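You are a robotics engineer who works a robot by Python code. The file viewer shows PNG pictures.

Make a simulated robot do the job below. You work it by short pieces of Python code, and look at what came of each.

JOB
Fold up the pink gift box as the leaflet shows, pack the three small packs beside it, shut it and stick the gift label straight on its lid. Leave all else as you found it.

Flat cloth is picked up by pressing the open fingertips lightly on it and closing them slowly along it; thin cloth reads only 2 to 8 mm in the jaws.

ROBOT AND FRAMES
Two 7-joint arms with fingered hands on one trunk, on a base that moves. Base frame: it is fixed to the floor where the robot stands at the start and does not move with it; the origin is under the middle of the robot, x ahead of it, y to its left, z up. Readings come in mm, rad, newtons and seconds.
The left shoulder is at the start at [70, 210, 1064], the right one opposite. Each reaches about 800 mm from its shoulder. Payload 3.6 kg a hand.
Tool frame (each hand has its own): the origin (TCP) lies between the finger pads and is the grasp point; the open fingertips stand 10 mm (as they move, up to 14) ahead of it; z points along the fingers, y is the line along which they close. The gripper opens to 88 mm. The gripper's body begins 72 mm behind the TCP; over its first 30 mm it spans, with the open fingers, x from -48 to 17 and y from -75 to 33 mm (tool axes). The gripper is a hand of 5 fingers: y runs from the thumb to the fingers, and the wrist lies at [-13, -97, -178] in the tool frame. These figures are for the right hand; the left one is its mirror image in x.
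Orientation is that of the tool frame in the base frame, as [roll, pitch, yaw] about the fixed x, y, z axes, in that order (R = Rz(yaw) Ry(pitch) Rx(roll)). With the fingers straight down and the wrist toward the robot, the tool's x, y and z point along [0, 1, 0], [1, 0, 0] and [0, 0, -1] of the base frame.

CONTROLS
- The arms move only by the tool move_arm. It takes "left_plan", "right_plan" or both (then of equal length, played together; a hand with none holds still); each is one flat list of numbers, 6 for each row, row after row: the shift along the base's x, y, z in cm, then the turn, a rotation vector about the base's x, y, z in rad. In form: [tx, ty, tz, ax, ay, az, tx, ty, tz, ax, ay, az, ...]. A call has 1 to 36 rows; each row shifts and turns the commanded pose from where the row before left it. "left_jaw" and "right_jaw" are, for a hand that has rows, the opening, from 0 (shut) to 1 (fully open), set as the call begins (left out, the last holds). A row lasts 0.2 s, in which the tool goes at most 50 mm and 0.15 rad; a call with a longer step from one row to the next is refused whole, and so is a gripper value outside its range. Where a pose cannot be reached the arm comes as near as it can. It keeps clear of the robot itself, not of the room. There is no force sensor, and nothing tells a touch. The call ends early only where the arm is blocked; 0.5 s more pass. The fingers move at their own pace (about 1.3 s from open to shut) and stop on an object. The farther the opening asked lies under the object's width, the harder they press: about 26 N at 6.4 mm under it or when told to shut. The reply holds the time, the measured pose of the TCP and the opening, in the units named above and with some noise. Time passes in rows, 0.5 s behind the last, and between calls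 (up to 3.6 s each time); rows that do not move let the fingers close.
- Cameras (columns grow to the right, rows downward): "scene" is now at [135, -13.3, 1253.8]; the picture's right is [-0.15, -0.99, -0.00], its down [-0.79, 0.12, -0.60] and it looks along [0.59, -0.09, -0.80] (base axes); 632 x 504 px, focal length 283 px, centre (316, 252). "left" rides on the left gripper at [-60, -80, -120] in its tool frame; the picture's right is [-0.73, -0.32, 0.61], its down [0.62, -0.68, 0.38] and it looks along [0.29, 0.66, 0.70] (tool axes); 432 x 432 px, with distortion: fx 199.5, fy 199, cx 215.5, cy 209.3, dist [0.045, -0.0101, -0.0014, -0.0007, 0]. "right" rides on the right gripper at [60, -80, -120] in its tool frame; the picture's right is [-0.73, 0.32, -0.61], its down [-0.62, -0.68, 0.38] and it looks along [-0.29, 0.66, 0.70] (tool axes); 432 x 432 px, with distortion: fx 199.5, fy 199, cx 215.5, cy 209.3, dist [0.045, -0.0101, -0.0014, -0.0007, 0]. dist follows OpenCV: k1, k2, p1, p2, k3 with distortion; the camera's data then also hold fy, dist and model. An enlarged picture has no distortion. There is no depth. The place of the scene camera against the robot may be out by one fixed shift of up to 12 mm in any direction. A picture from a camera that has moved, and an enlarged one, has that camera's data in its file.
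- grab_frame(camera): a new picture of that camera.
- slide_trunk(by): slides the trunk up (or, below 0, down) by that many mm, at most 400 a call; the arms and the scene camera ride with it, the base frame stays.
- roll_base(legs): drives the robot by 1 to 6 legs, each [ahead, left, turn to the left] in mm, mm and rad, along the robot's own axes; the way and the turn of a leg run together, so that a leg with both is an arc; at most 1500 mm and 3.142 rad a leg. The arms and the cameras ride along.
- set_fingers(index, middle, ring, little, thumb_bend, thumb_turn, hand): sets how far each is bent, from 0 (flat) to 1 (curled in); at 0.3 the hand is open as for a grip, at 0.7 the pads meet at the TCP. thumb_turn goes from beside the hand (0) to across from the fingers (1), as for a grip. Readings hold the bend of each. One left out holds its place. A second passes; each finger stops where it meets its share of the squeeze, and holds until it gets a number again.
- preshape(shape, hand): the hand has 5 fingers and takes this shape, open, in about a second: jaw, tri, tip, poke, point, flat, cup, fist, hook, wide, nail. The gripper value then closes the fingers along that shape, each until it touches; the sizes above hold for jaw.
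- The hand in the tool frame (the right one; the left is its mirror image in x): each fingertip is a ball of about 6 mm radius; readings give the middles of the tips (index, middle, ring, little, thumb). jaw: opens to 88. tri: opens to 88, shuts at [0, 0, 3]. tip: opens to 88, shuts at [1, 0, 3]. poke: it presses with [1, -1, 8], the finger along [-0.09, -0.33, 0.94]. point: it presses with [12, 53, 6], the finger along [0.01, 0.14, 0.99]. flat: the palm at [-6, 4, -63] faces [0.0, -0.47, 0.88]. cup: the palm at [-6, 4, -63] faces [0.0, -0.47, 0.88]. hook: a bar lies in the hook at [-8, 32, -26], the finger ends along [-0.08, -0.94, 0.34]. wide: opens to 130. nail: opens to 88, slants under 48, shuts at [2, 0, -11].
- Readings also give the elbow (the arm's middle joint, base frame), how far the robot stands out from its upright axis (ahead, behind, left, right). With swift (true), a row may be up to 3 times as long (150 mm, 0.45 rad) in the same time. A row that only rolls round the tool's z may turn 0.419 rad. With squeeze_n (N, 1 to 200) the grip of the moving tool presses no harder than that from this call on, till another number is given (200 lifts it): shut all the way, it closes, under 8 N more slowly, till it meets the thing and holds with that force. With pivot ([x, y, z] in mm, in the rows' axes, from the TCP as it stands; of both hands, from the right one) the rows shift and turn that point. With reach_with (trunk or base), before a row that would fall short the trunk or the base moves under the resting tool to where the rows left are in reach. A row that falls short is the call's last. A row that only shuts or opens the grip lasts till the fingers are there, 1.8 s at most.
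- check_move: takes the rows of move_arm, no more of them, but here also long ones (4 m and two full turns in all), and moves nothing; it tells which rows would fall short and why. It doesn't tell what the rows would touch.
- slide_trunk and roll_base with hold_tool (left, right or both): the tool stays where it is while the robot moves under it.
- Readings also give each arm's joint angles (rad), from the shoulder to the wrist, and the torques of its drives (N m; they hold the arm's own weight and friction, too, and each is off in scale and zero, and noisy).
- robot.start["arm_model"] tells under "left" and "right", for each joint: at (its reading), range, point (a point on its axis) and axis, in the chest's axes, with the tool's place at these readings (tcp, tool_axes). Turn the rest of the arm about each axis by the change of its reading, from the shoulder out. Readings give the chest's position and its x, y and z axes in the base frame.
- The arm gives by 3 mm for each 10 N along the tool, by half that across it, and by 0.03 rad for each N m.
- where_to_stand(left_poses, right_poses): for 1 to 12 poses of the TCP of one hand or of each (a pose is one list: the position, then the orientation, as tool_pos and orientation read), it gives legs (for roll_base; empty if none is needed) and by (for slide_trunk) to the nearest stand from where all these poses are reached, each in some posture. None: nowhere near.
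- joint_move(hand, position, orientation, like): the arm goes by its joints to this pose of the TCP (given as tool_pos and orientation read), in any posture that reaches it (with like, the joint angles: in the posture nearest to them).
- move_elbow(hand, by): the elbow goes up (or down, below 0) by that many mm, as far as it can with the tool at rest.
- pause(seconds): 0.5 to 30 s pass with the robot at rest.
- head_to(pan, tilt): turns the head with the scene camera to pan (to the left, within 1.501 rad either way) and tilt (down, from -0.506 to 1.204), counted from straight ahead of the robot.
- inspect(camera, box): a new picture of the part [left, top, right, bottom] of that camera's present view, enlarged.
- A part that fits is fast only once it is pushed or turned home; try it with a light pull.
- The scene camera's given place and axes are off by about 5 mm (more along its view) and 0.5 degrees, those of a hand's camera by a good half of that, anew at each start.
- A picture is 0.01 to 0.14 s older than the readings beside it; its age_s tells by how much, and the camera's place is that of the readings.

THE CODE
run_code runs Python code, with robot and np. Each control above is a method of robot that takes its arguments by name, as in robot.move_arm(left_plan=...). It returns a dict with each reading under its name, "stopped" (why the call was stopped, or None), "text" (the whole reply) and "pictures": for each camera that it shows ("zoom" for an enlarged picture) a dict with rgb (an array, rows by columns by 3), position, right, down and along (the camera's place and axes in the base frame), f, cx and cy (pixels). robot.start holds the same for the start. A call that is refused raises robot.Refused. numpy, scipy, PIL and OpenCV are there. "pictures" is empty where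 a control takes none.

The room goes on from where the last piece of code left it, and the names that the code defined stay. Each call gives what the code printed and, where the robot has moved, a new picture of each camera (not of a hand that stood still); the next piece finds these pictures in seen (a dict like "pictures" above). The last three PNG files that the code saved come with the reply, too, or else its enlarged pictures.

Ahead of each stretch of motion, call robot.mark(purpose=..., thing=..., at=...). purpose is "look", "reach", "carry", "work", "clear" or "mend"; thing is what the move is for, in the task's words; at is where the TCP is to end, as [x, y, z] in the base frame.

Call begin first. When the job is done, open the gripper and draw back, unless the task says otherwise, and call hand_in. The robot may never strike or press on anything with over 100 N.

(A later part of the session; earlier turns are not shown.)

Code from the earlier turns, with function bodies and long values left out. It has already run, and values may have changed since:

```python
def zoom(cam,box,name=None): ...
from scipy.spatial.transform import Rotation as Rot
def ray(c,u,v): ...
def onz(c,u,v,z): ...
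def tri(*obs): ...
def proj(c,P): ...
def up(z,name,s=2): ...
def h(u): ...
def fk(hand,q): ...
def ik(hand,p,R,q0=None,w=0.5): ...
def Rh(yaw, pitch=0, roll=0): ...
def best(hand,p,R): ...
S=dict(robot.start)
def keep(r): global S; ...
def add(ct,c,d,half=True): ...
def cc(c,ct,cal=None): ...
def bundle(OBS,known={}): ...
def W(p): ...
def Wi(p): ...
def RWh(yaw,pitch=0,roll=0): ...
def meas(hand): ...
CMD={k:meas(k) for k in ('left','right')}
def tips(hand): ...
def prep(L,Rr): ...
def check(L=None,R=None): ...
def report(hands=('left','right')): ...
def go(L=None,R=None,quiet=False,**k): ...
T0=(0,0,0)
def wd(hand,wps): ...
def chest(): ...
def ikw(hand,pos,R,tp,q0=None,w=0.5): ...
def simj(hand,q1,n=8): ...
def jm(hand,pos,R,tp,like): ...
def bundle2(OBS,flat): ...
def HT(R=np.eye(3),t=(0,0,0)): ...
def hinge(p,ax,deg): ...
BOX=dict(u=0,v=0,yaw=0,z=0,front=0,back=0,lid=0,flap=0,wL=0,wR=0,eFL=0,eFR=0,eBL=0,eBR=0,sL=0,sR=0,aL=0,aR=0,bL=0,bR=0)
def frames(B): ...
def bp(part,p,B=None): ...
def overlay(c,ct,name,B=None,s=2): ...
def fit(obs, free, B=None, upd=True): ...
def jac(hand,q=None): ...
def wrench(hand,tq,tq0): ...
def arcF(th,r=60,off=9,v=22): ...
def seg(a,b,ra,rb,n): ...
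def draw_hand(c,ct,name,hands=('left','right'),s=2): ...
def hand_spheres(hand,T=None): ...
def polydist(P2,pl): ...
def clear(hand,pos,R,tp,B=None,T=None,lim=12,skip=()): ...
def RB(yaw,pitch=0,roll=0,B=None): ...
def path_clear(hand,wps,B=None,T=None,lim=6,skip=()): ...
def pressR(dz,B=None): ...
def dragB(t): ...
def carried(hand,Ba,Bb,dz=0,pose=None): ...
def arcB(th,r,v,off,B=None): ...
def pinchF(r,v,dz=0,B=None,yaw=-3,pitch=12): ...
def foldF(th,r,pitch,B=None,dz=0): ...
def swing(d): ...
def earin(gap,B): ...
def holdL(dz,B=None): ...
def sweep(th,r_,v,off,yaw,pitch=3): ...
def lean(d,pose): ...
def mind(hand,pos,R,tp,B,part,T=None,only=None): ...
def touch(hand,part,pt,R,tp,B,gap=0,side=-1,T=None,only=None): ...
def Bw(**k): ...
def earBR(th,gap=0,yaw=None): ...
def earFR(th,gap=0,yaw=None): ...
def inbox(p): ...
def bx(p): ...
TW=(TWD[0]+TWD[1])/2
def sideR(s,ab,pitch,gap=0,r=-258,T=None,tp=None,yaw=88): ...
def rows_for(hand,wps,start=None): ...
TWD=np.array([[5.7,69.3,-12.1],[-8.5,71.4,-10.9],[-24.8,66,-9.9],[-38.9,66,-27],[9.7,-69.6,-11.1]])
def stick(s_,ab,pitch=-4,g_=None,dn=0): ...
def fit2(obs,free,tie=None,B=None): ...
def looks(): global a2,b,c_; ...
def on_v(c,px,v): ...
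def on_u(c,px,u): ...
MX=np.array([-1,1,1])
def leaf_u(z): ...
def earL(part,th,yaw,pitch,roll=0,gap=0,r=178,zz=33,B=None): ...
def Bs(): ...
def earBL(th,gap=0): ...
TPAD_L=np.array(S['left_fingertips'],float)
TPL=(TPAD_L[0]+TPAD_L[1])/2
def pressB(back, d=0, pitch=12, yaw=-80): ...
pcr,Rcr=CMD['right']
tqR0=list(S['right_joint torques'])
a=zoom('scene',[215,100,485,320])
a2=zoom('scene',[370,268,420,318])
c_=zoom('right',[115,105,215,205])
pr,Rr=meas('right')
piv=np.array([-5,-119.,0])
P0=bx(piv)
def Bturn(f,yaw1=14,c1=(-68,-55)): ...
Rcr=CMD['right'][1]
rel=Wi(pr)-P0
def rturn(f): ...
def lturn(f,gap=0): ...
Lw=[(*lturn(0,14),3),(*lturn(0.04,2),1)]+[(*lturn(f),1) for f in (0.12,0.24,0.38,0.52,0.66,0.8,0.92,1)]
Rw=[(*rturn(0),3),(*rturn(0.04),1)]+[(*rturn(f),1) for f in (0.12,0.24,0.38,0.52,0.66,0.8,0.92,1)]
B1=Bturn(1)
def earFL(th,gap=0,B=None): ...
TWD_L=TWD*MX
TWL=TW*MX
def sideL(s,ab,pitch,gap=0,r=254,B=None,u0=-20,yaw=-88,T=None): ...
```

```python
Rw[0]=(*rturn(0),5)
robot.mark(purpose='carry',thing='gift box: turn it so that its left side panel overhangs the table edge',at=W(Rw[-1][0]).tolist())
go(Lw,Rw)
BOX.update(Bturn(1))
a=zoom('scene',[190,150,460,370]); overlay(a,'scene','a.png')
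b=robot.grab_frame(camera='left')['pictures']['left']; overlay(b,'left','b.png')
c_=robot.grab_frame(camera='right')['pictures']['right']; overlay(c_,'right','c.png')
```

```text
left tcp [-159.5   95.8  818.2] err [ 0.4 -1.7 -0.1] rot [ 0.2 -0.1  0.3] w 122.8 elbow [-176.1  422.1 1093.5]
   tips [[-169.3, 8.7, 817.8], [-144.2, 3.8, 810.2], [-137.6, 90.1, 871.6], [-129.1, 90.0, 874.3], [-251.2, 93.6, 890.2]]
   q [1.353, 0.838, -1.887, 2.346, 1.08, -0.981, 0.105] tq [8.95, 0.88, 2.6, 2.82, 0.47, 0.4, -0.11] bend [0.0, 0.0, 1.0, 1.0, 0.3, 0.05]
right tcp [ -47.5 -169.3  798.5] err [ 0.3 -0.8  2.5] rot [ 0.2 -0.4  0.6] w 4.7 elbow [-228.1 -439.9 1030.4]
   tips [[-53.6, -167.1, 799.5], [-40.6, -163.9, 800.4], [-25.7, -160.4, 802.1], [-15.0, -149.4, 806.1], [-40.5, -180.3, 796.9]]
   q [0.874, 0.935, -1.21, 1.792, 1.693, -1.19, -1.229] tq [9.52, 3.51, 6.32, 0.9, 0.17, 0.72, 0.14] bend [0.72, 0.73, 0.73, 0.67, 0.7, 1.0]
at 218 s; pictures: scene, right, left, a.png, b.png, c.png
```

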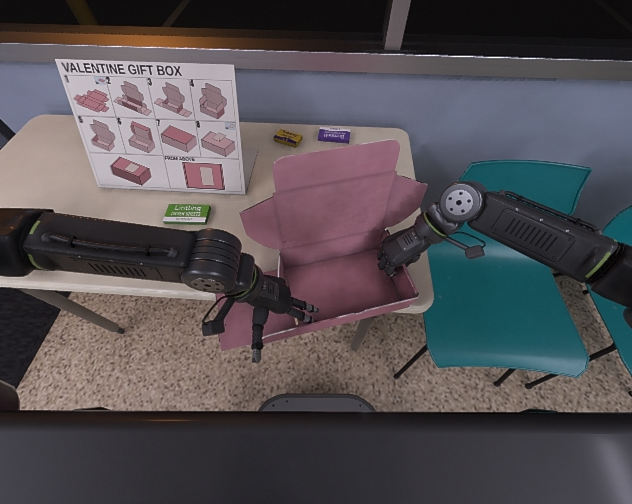

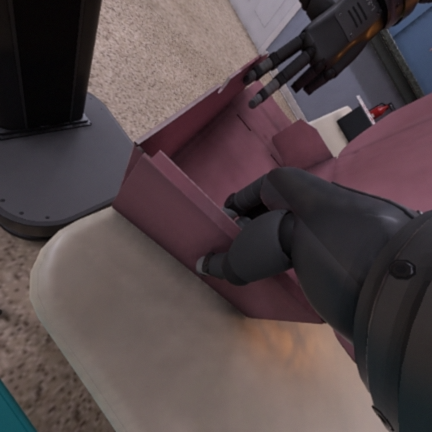

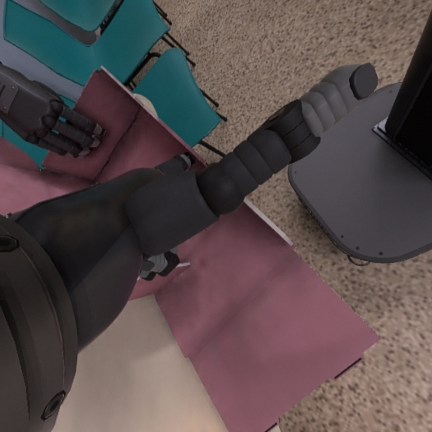

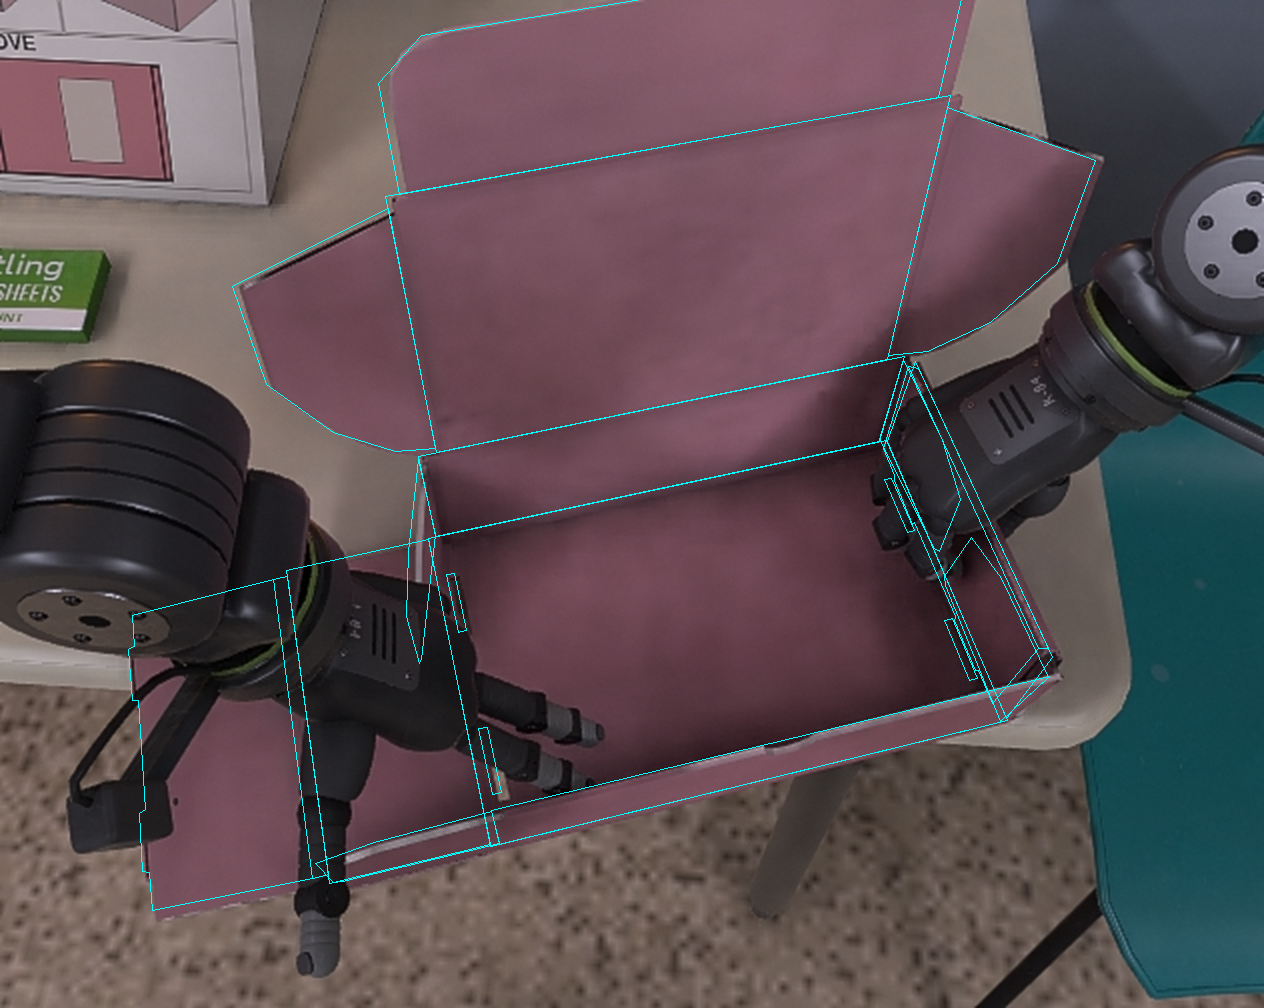

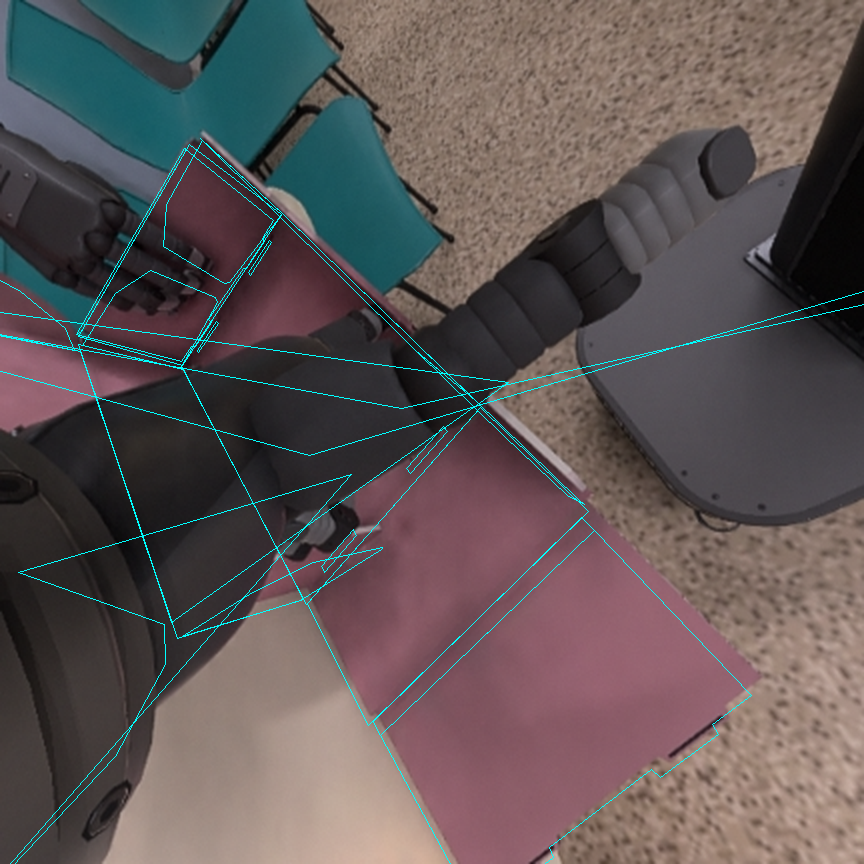

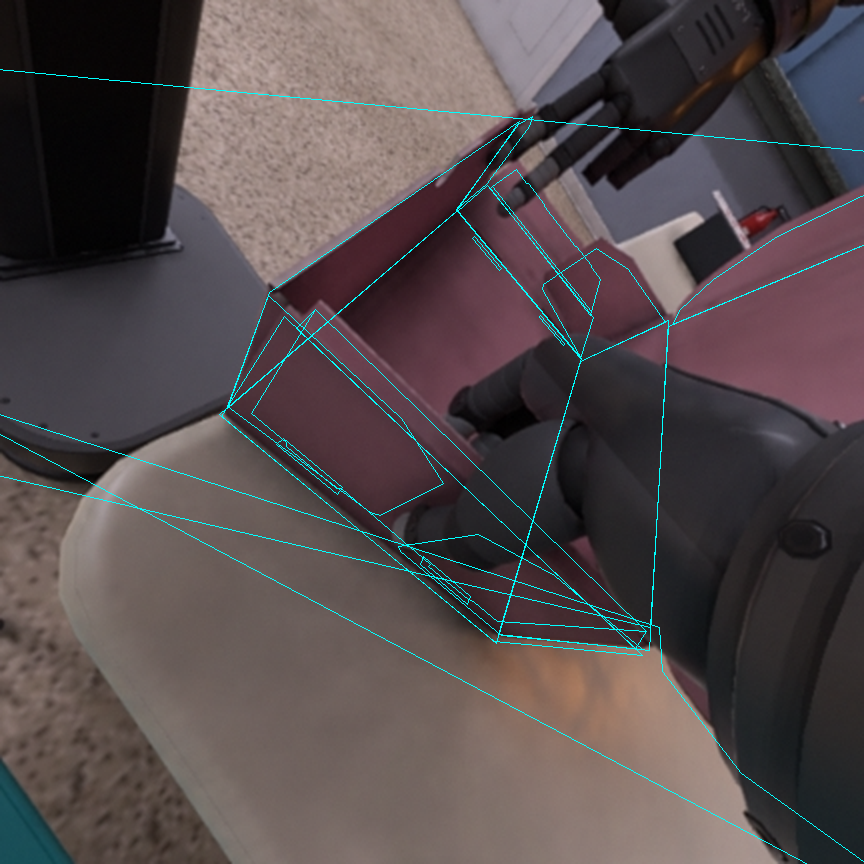

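```python
b=zoom('left',[80,95,150,165]); up(b,'b.png')
a2=zoom('scene',[380,270,425,310]); up(a2,'a.png')
b3=zoom('left',[82,145,122,185]); up(b3,'c.png')
```

```text
at 218 s; pictures: b.png, a.png, c.png
```

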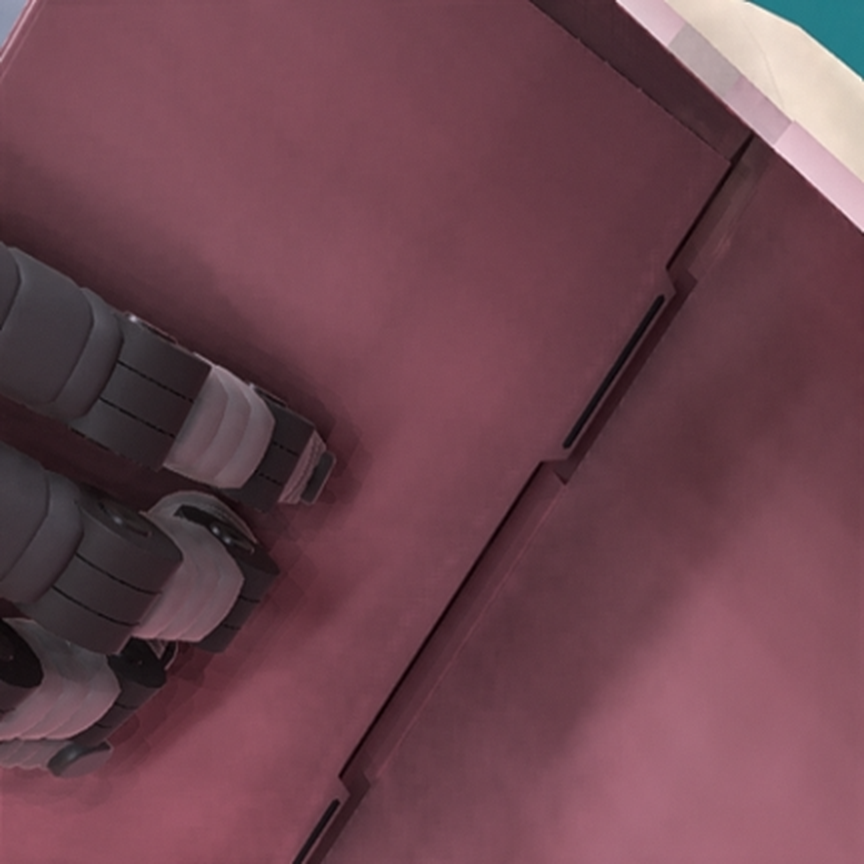

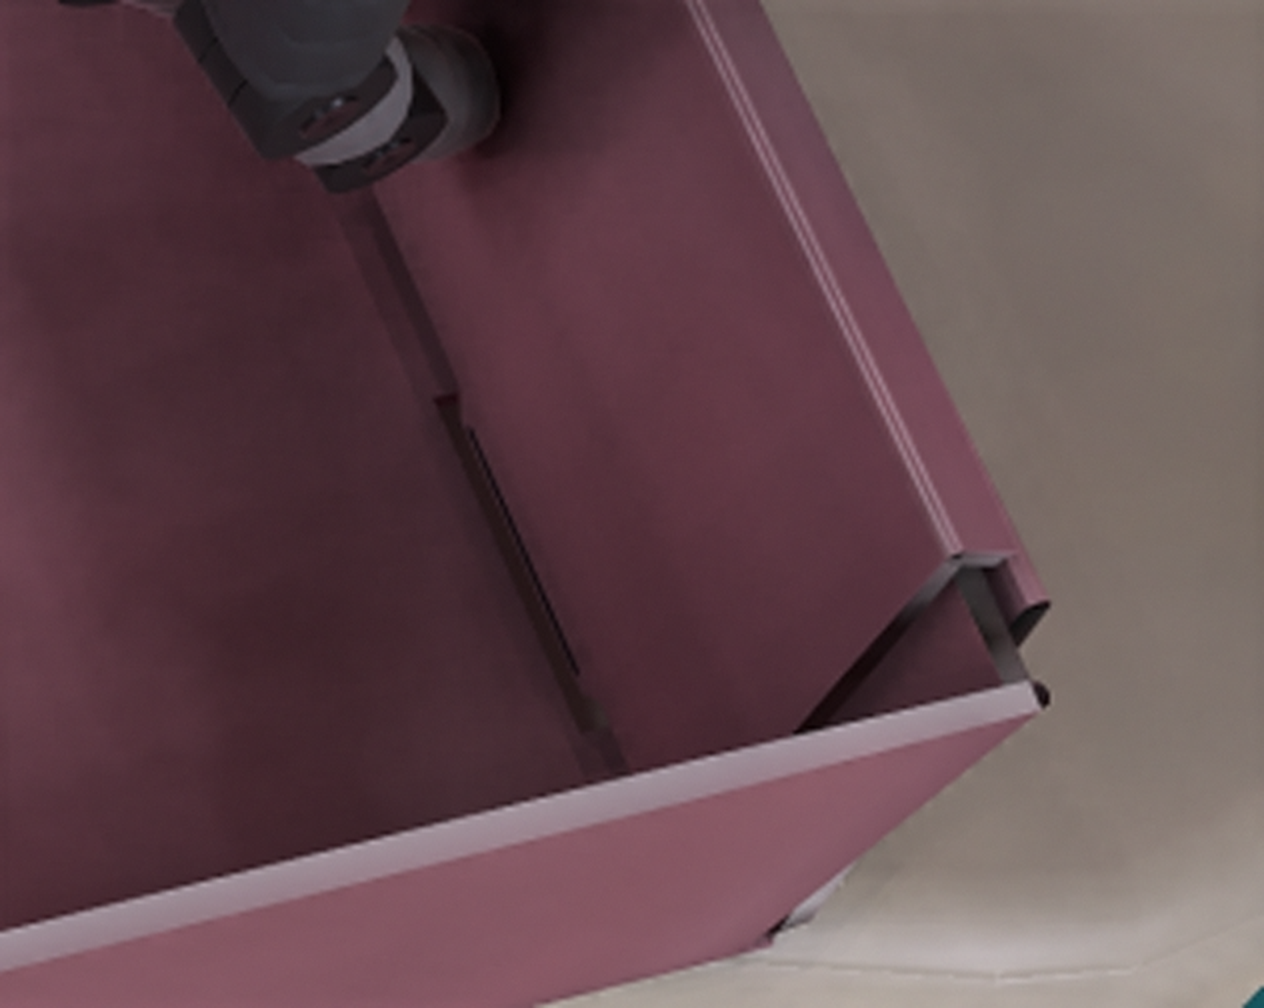

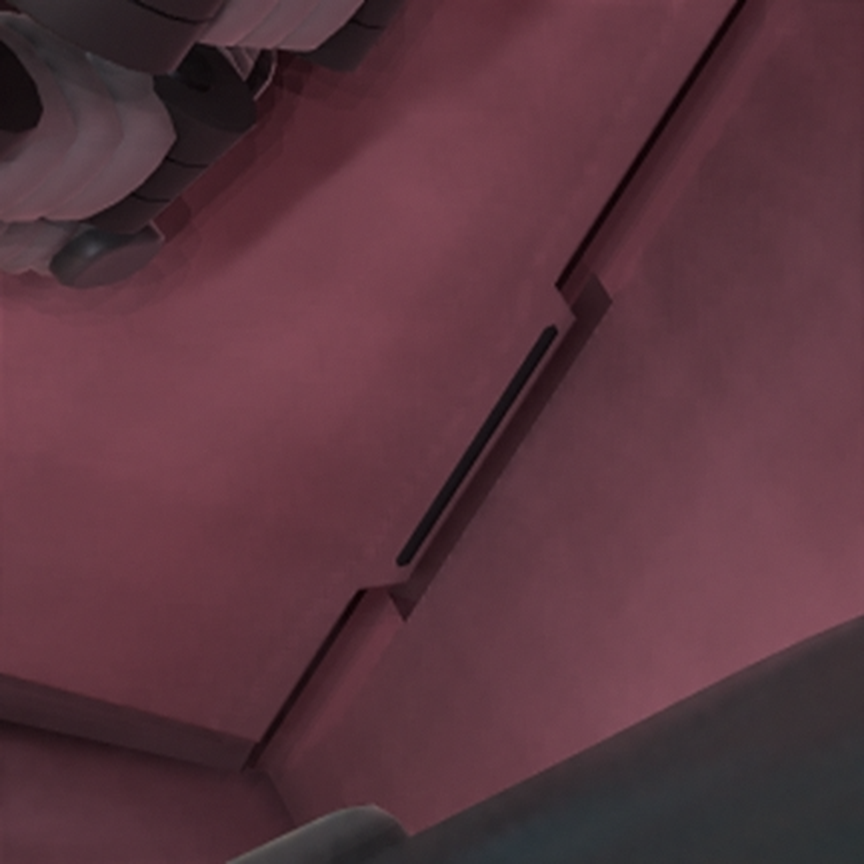

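```python
robot.mark(purpose='reach',thing='front left ear of the gift box',at=(np.array(S['left_tool_pos'])+[0,0,55]).tolist())
r=keep(robot.slide_trunk(by=55,hold_tool='right'))
CMD['left']=meas('left'); CMD['right']=meas('right'); report(); print(S['chest position'])
a=zoom('scene',[190,170,460,390]); overlay(a,'scene','a.png')
b=robot.grab_frame(camera='left')['pictures']['left']; up(b,'b.png')
```

```text
left tcp [-158.5   96.9  873.4] err [0. 0. 0.] rot [0. 0. 0.] w 125.2 elbow [-172.3  421.  1152.7]
   tips [[-164.0, 12.7, 870.6], [-144.0, 4.7, 865.5], [-136.6, 91.1, 926.8], [-128.2, 90.9, 929.5], [-250.2, 95.5, 945.6]]
   q [1.377, 0.838, -1.904, 2.353, 1.091, -0.97, 0.103] tq [9.77, 2.3, 3.0, 2.06, 0.15, 0.25, 0.0] bend [0.0, 0.0, 1.0, 1.0, 0.3, 0.05]
right tcp [ -47.4 -168.7  797.6] err [0. 0. 0.] rot [0. 0. 0.] w 4.9 elbow [-228.5 -427.5 1062.9]
   tips [[-54.3, -163.9, 797.0], [-40.5, -163.4, 799.4], [-23.7, -161.8, 803.5], [-14.7, -149.0, 804.8], [-41.2, -179.6, 795.5]]
   q [0.817, 0.881, -1.262, 1.674, 1.663, -1.115, -1.312] tq [9.22, 3.74, 5.61, 1.94, 0.25, 0.32, -0.04] bend [0.71, 0.73, 0.74, 0.68, 0.69, 1.0]
[138.4, -530.4, 1204.2]
at 220 s; pictures: scene, left, a.png, b.png
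```

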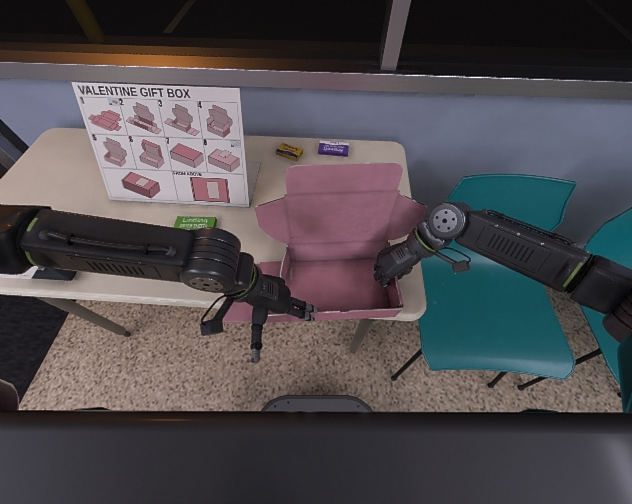

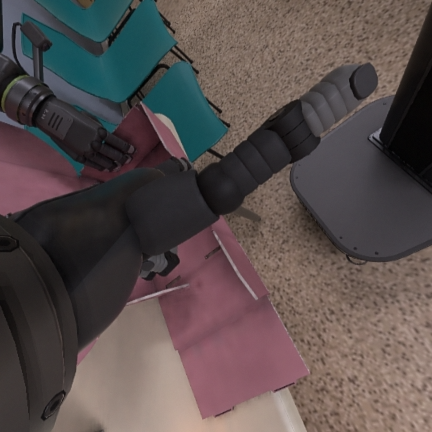

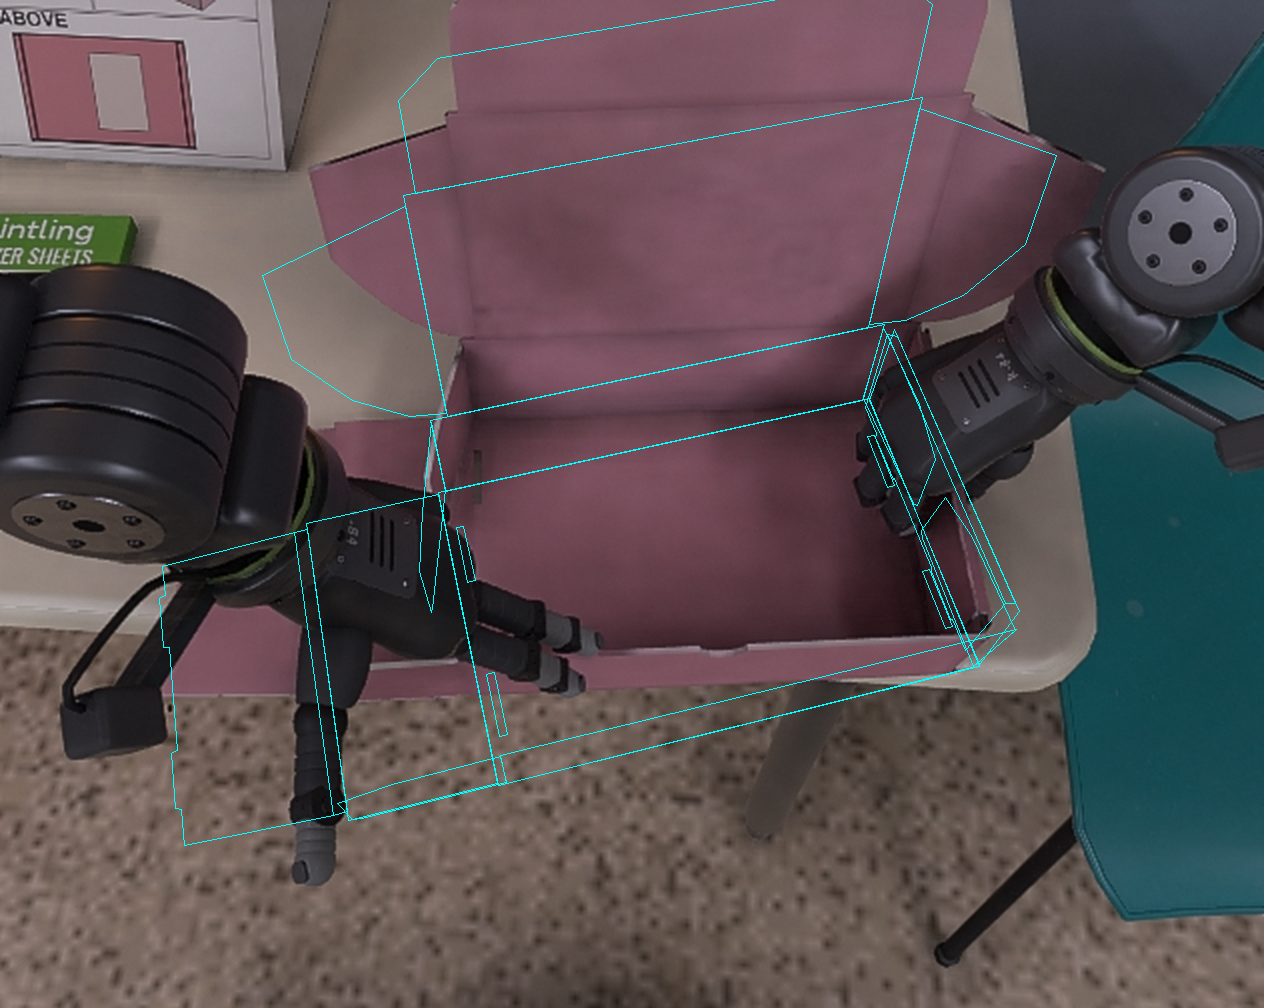

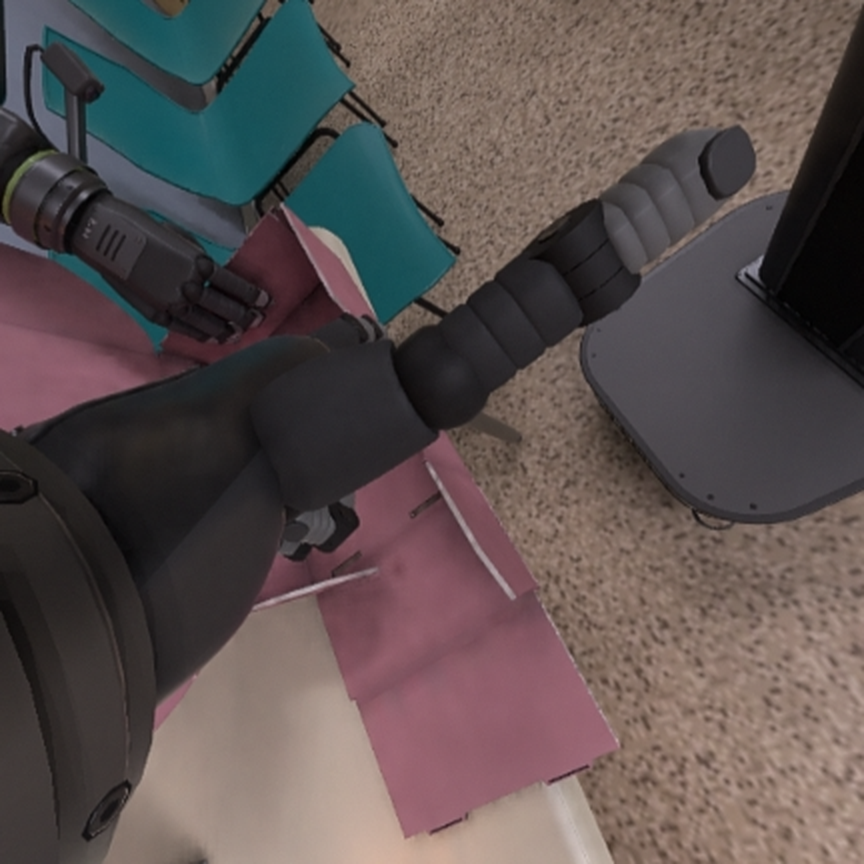

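```python
BOX.update(yaw=2,u=-42,v=-52)
fit([(a,'scene','bL',(-73,274),(166,698)),(a,'scene','eBL',(134,194.5),(430,488)),(a,'scene','base',(58,117),(477,451)),(a,'scene','front',(-152,-120.5),(990,633)),(a,'scene','back',(153,120.5),(461,339)),(a,'scene','lid',(309,112),(447,112)),(a,'scene','lid',(309,-112),(973,94)),(a,'scene','sL',(80,197),(334,423)),
  (b,'left','bL',(-73,274),(620,747)),(b,'left','bL',(73,274),(405,838)),(b,'left','eFL',(-134,194.5),(514,597)),(b,'left','eBL',(134,194.5),(376,571)),(b,'left','front',(-152,-120.5),(283,206)),(b,'left','front',(-152,120.5),(428,461)),(b,'left','sL',(80,197),(351,698))],['u','v','yaw','back','front','eBL','lid','eFL'])
overlay(a,'scene','a.png')
e0=BOX['eFL']
Lw=[(bx((-112,150,78)),RB(-110,-12),TPL,2),(*earFL(e0,12),2)]+[(*earFL(t,-1),1) for t in (e0+5,32,56,80,100,120,133,141)]+[(*earFL(115,2),1),(*earFL(90,8),1)]
path_clear('left',Lw[:2],T=TPAD_L,lim=8); path_clear('left',Lw,T=TPAD_L,lim=6,skip=('eFL',)); print(wd('left',Lw))
pr,Rr=CMD['right']; Rw=[(Wi(pr)+[0,0,-10],Rr,T0,2)]
print(robot.check_move(**prep(Lw,Rw)[0])['text'][:200])
```

```text
{'u': -45.6, 'v': -54.5, 'yaw': 3.2, 'back': 97.3, 'front': 83.8, 'eBL': 75.7, 'lid': -17.5, 'eFL': 0.2} res mm [ -0.8  -0.9  -1.2  10.3  -0.1   0.2  -1.    2.1  -0.9  12.    0.2   1.   -1.9  -0.2   0.4   0.3  -2.1  -0.5   0.2   0.5  -0.   -0.1 -16.4   3.5
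  -4.8  -4.   -1.6   0.2  -1.4   3.2]
   left 4 {'eFL:f1': 8.0}
[297. 312. 329. 345. 362. 375. 392. 399. 407. 408. 404. 400. 397. 407. 408.]
every row is in reach
left fingertips at the last pose, as now bent (base frame): [[480.0, -368.0, 805.0], [499.0, -377.0, 800.0], [507.0, -285.0, 852.0], [516.0, -285.0, 855.0], [394.0, -277.0, 869.0
at 220 s; pictures: scene, a.png
```

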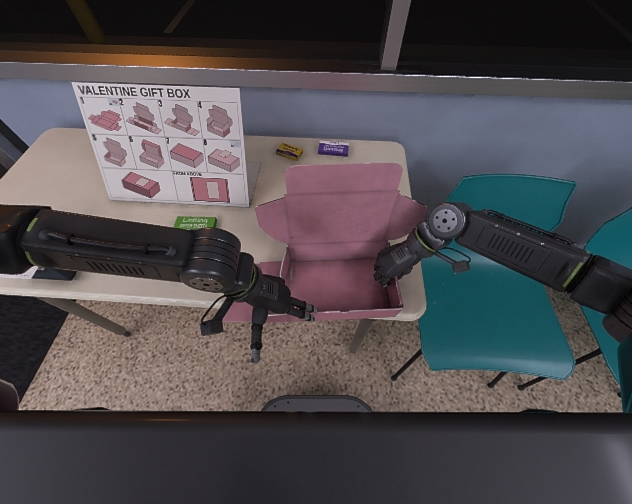

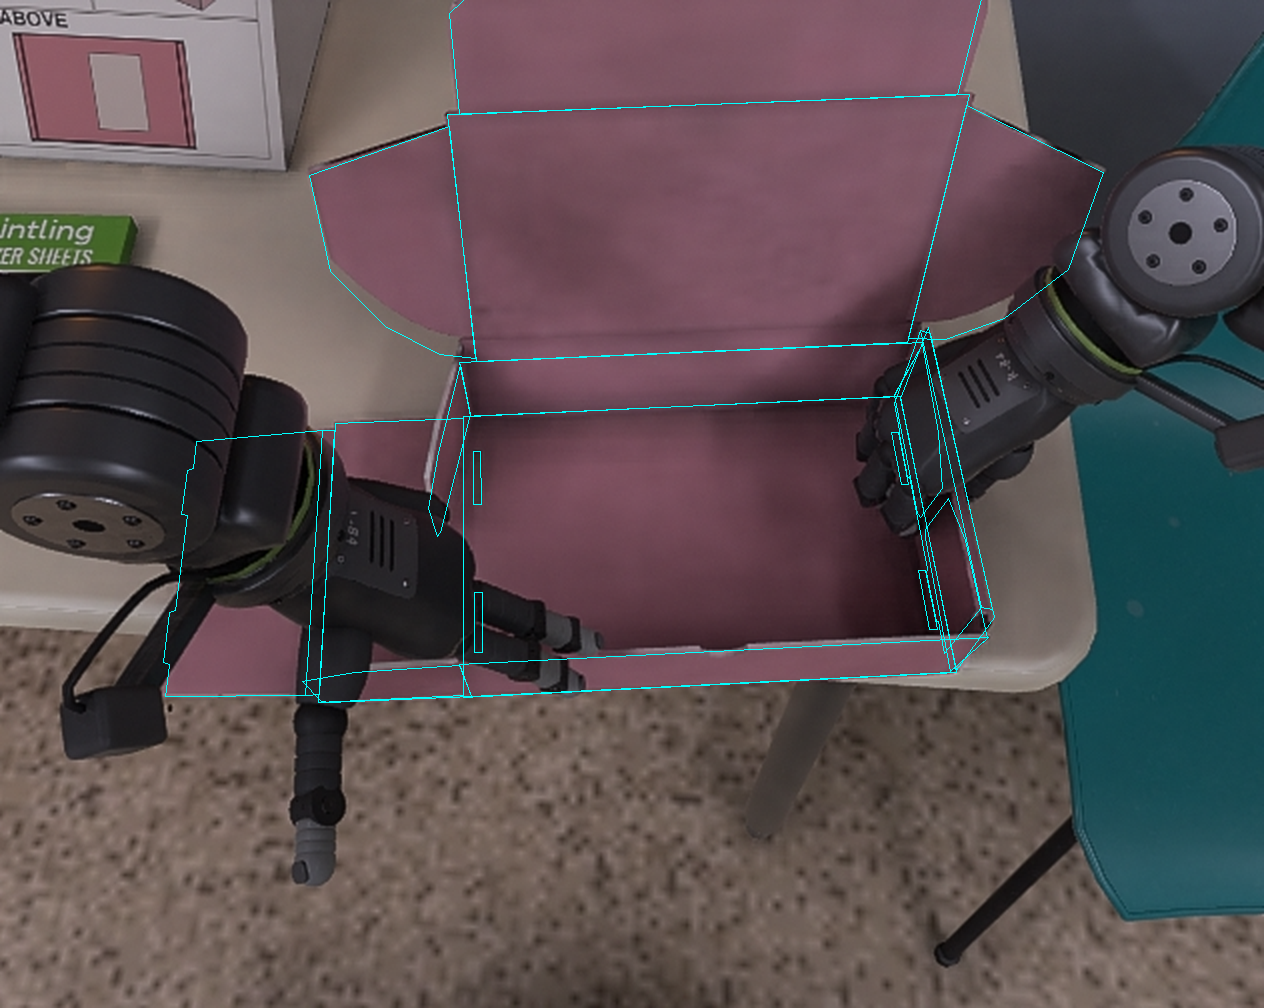

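```python
BOX.update(back=87,lid=-2)
fit([(a,'scene','bL',(-73,274),(166,698)),(a,'scene','eBL',(134,194.5),(430,488)),(a,'scene','base',(58,117),(477,451)),(a,'scene','front',(-152,-120.5),(990,633)),(a,'scene','back',(153,120.5),(461,339)),(a,'scene','lid',(309,112),(447,112)),(a,'scene','lid',(309,-112),(973,94)),(a,'scene','sL',(80,197),(334,423)),
  (b,'left','bL',(-73,274),(620,747)),(b,'left','bL',(73,274),(405,838)),(b,'left','eFL',(-134,194.5),(514,597)),(b,'left','eBL',(86,194.5),(376,571)),(b,'left','front',(-152,-120.5),(283,206)),(b,'left','front',(-152,120.5),(428,461)),(b,'left','sL',(80,197),(351,698))],['u','v','yaw','back','front','eBL','lid','eFL'])
e0=BOX['eFL']
Lw=[(bx((-112,150,78)),RB(-110,-12),TPL,2),(*earFL(e0,12),2)]+[(*earFL(t,-1),1) for t in (e0+5,32,56,80,100,120,133,141)]+[(*earFL(115,2),1),(*earFL(90,8),1)]
path_clear('left',Lw[:2],T=TPAD_L,lim=7); path_clear('left',Lw,T=TPAD_L,lim=6,skip=('eFL',))
assert 82<BOX['back']<91
robot.mark(purpose='work',thing='fold in the front left ear of the gift box',at=(W(Lw[-1][0])-Lw[-1][1]@TPL).tolist())
go(Lw,Rw)
BOX.update(eFL=88)
a=zoom('scene',[230,190,450,360]); overlay(a,'scene','a.png')
b=robot.grab_frame(camera='left')['pictures']['left']; up(b,'b.png')
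c_=zoom('right',[100,40,320,260]); overlay(c_,'right','c.png')
```

```text
{'u': -46.6, 'v': -54.6, 'yaw': 3.1, 'back': 87.1, 'front': 84.7, 'eBL': 77.2, 'lid': -2.3, 'eFL': -0.0} res mm [-1.  -0.4 -0.5 -2.8  0.   0.8 -1.1  2.2 -0.8  1.6  0.2  0.5 -0.6 -0.3  0.5  0.8 -1.4 -0.5  0.6  0.1  0.1  0.2  2.1 -1.4 -4.7 -4.1 -1.8  0.5 -0.9
  2.7]
left tcp [-71.3 172.1 795.9] err [-2.3 -0.6 -1.2] rot [-0.3 -0.   0.3] w 125.2 elbow [-190.3  436.8 1143.9]
   tips [[-95.6, 91.5, 802.4], [-76.5, 81.4, 796.8], [-50.4, 167.4, 849.8], [-42.2, 165.6, 852.5], [-159.7, 199.3, 867.0]]
   q [1.316, 0.904, -1.979, 1.841, 1.66, -0.705, -0.956] tq [11.01, 2.39, 3.18, 1.23, 0.23, 0.06, 0.03] bend [0.0, 0.0, 1.0, 1.0, 0.3, 0.05]
right tcp [ -46.7 -167.   795. ] err [0.7 1.7 7.4] rot [ 0.  -0.5  0.1] w 4.6 elbow [-227.  -426.5 1062.4]
   tips [[-53.0, -162.6, 795.6], [-39.1, -161.2, 797.8], [-23.5, -161.5, 801.3], [-14.1, -147.2, 802.5], [-40.5, -177.9, 792.9]]
   q [0.808, 0.869, -1.262, 1.656, 1.656, -1.107, -1.326] tq [3.45, 3.91, 0.43, -0.39, -0.9, 0.1, -0.04] bend [0.72, 0.73, 0.74, 0.67, 0.69, 1.0]
at 223 s; pictures: scene, left, a.png, b.png, c.png
```

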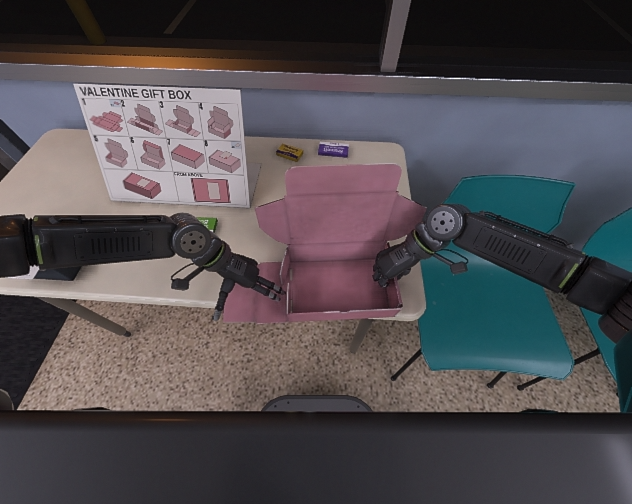

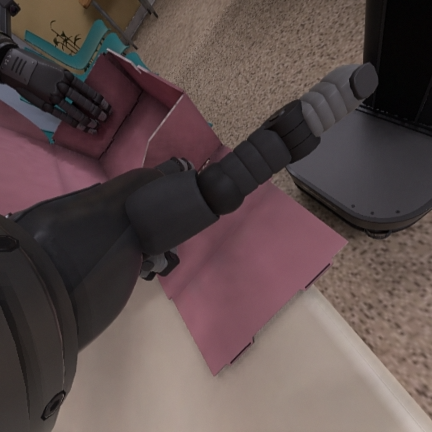

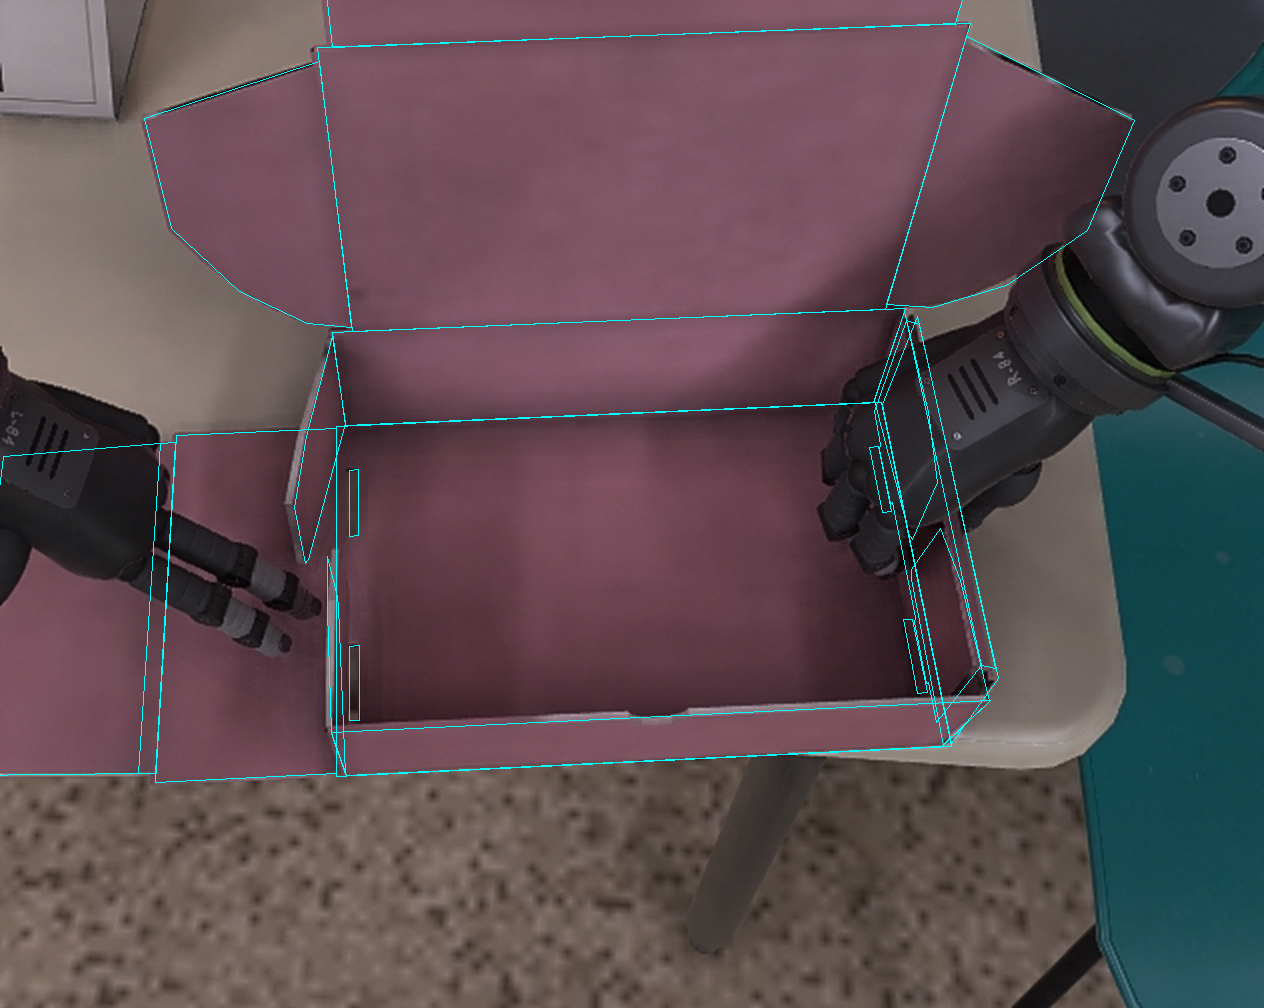

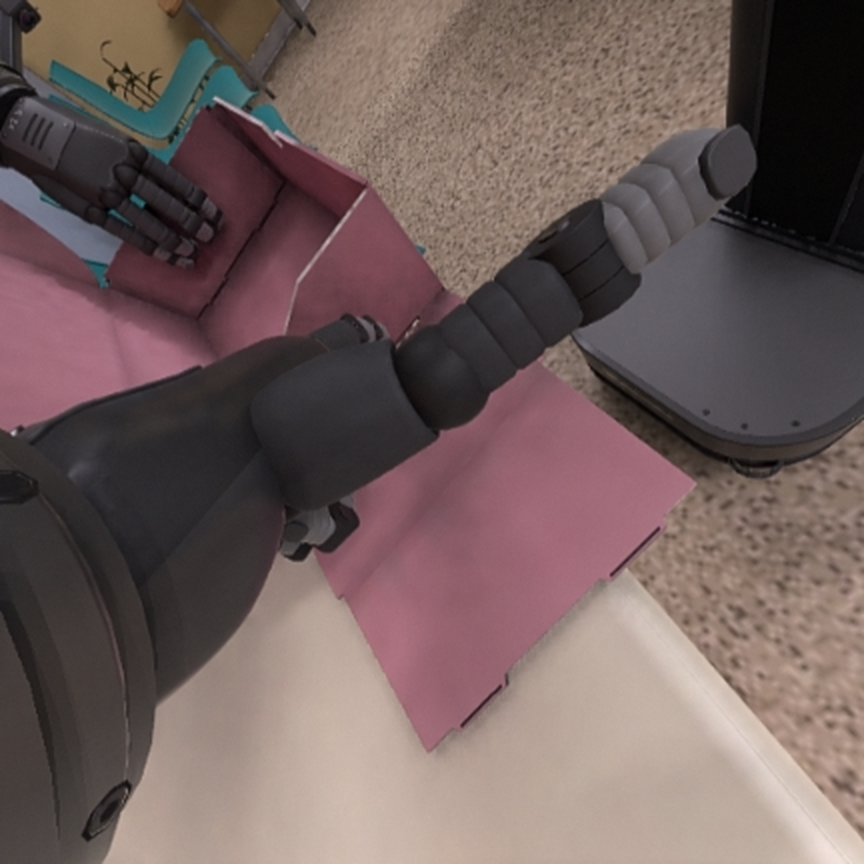

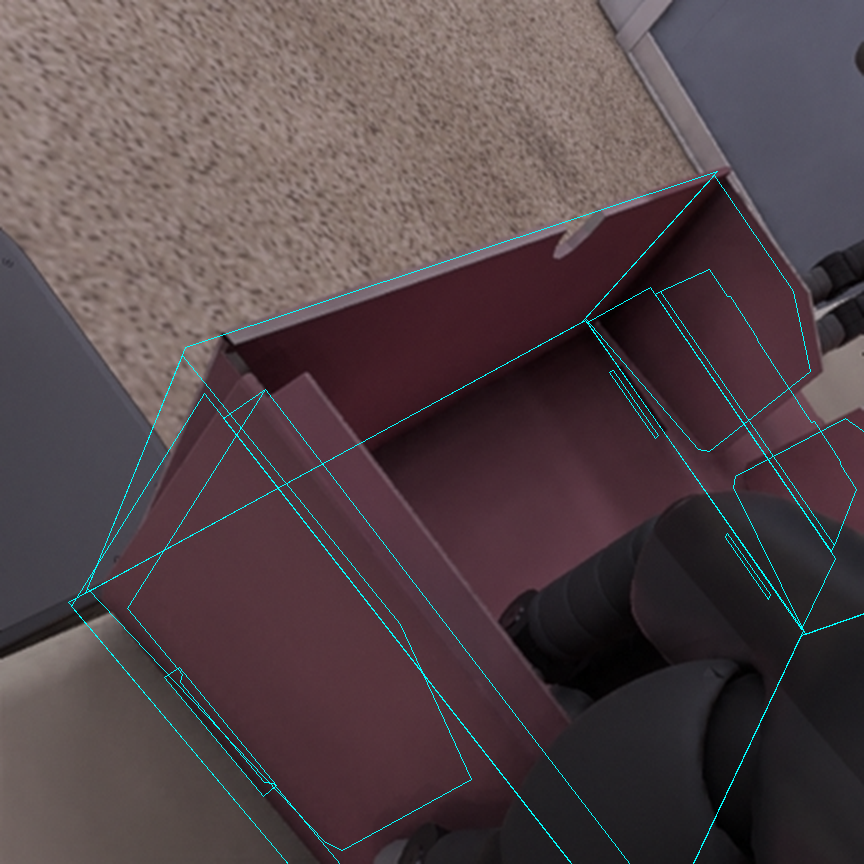

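```python
b=zoom('left',[85,88,160,163]); up(b,'b.png')
a2=zoom('scene',[375,278,415,318]); up(a2,'a.png')
c_=zoom('right',[135,105,205,175]); up(c_,'c.png')
```

```text
at 223 s; pictures: b.png, a.png, c.png
```

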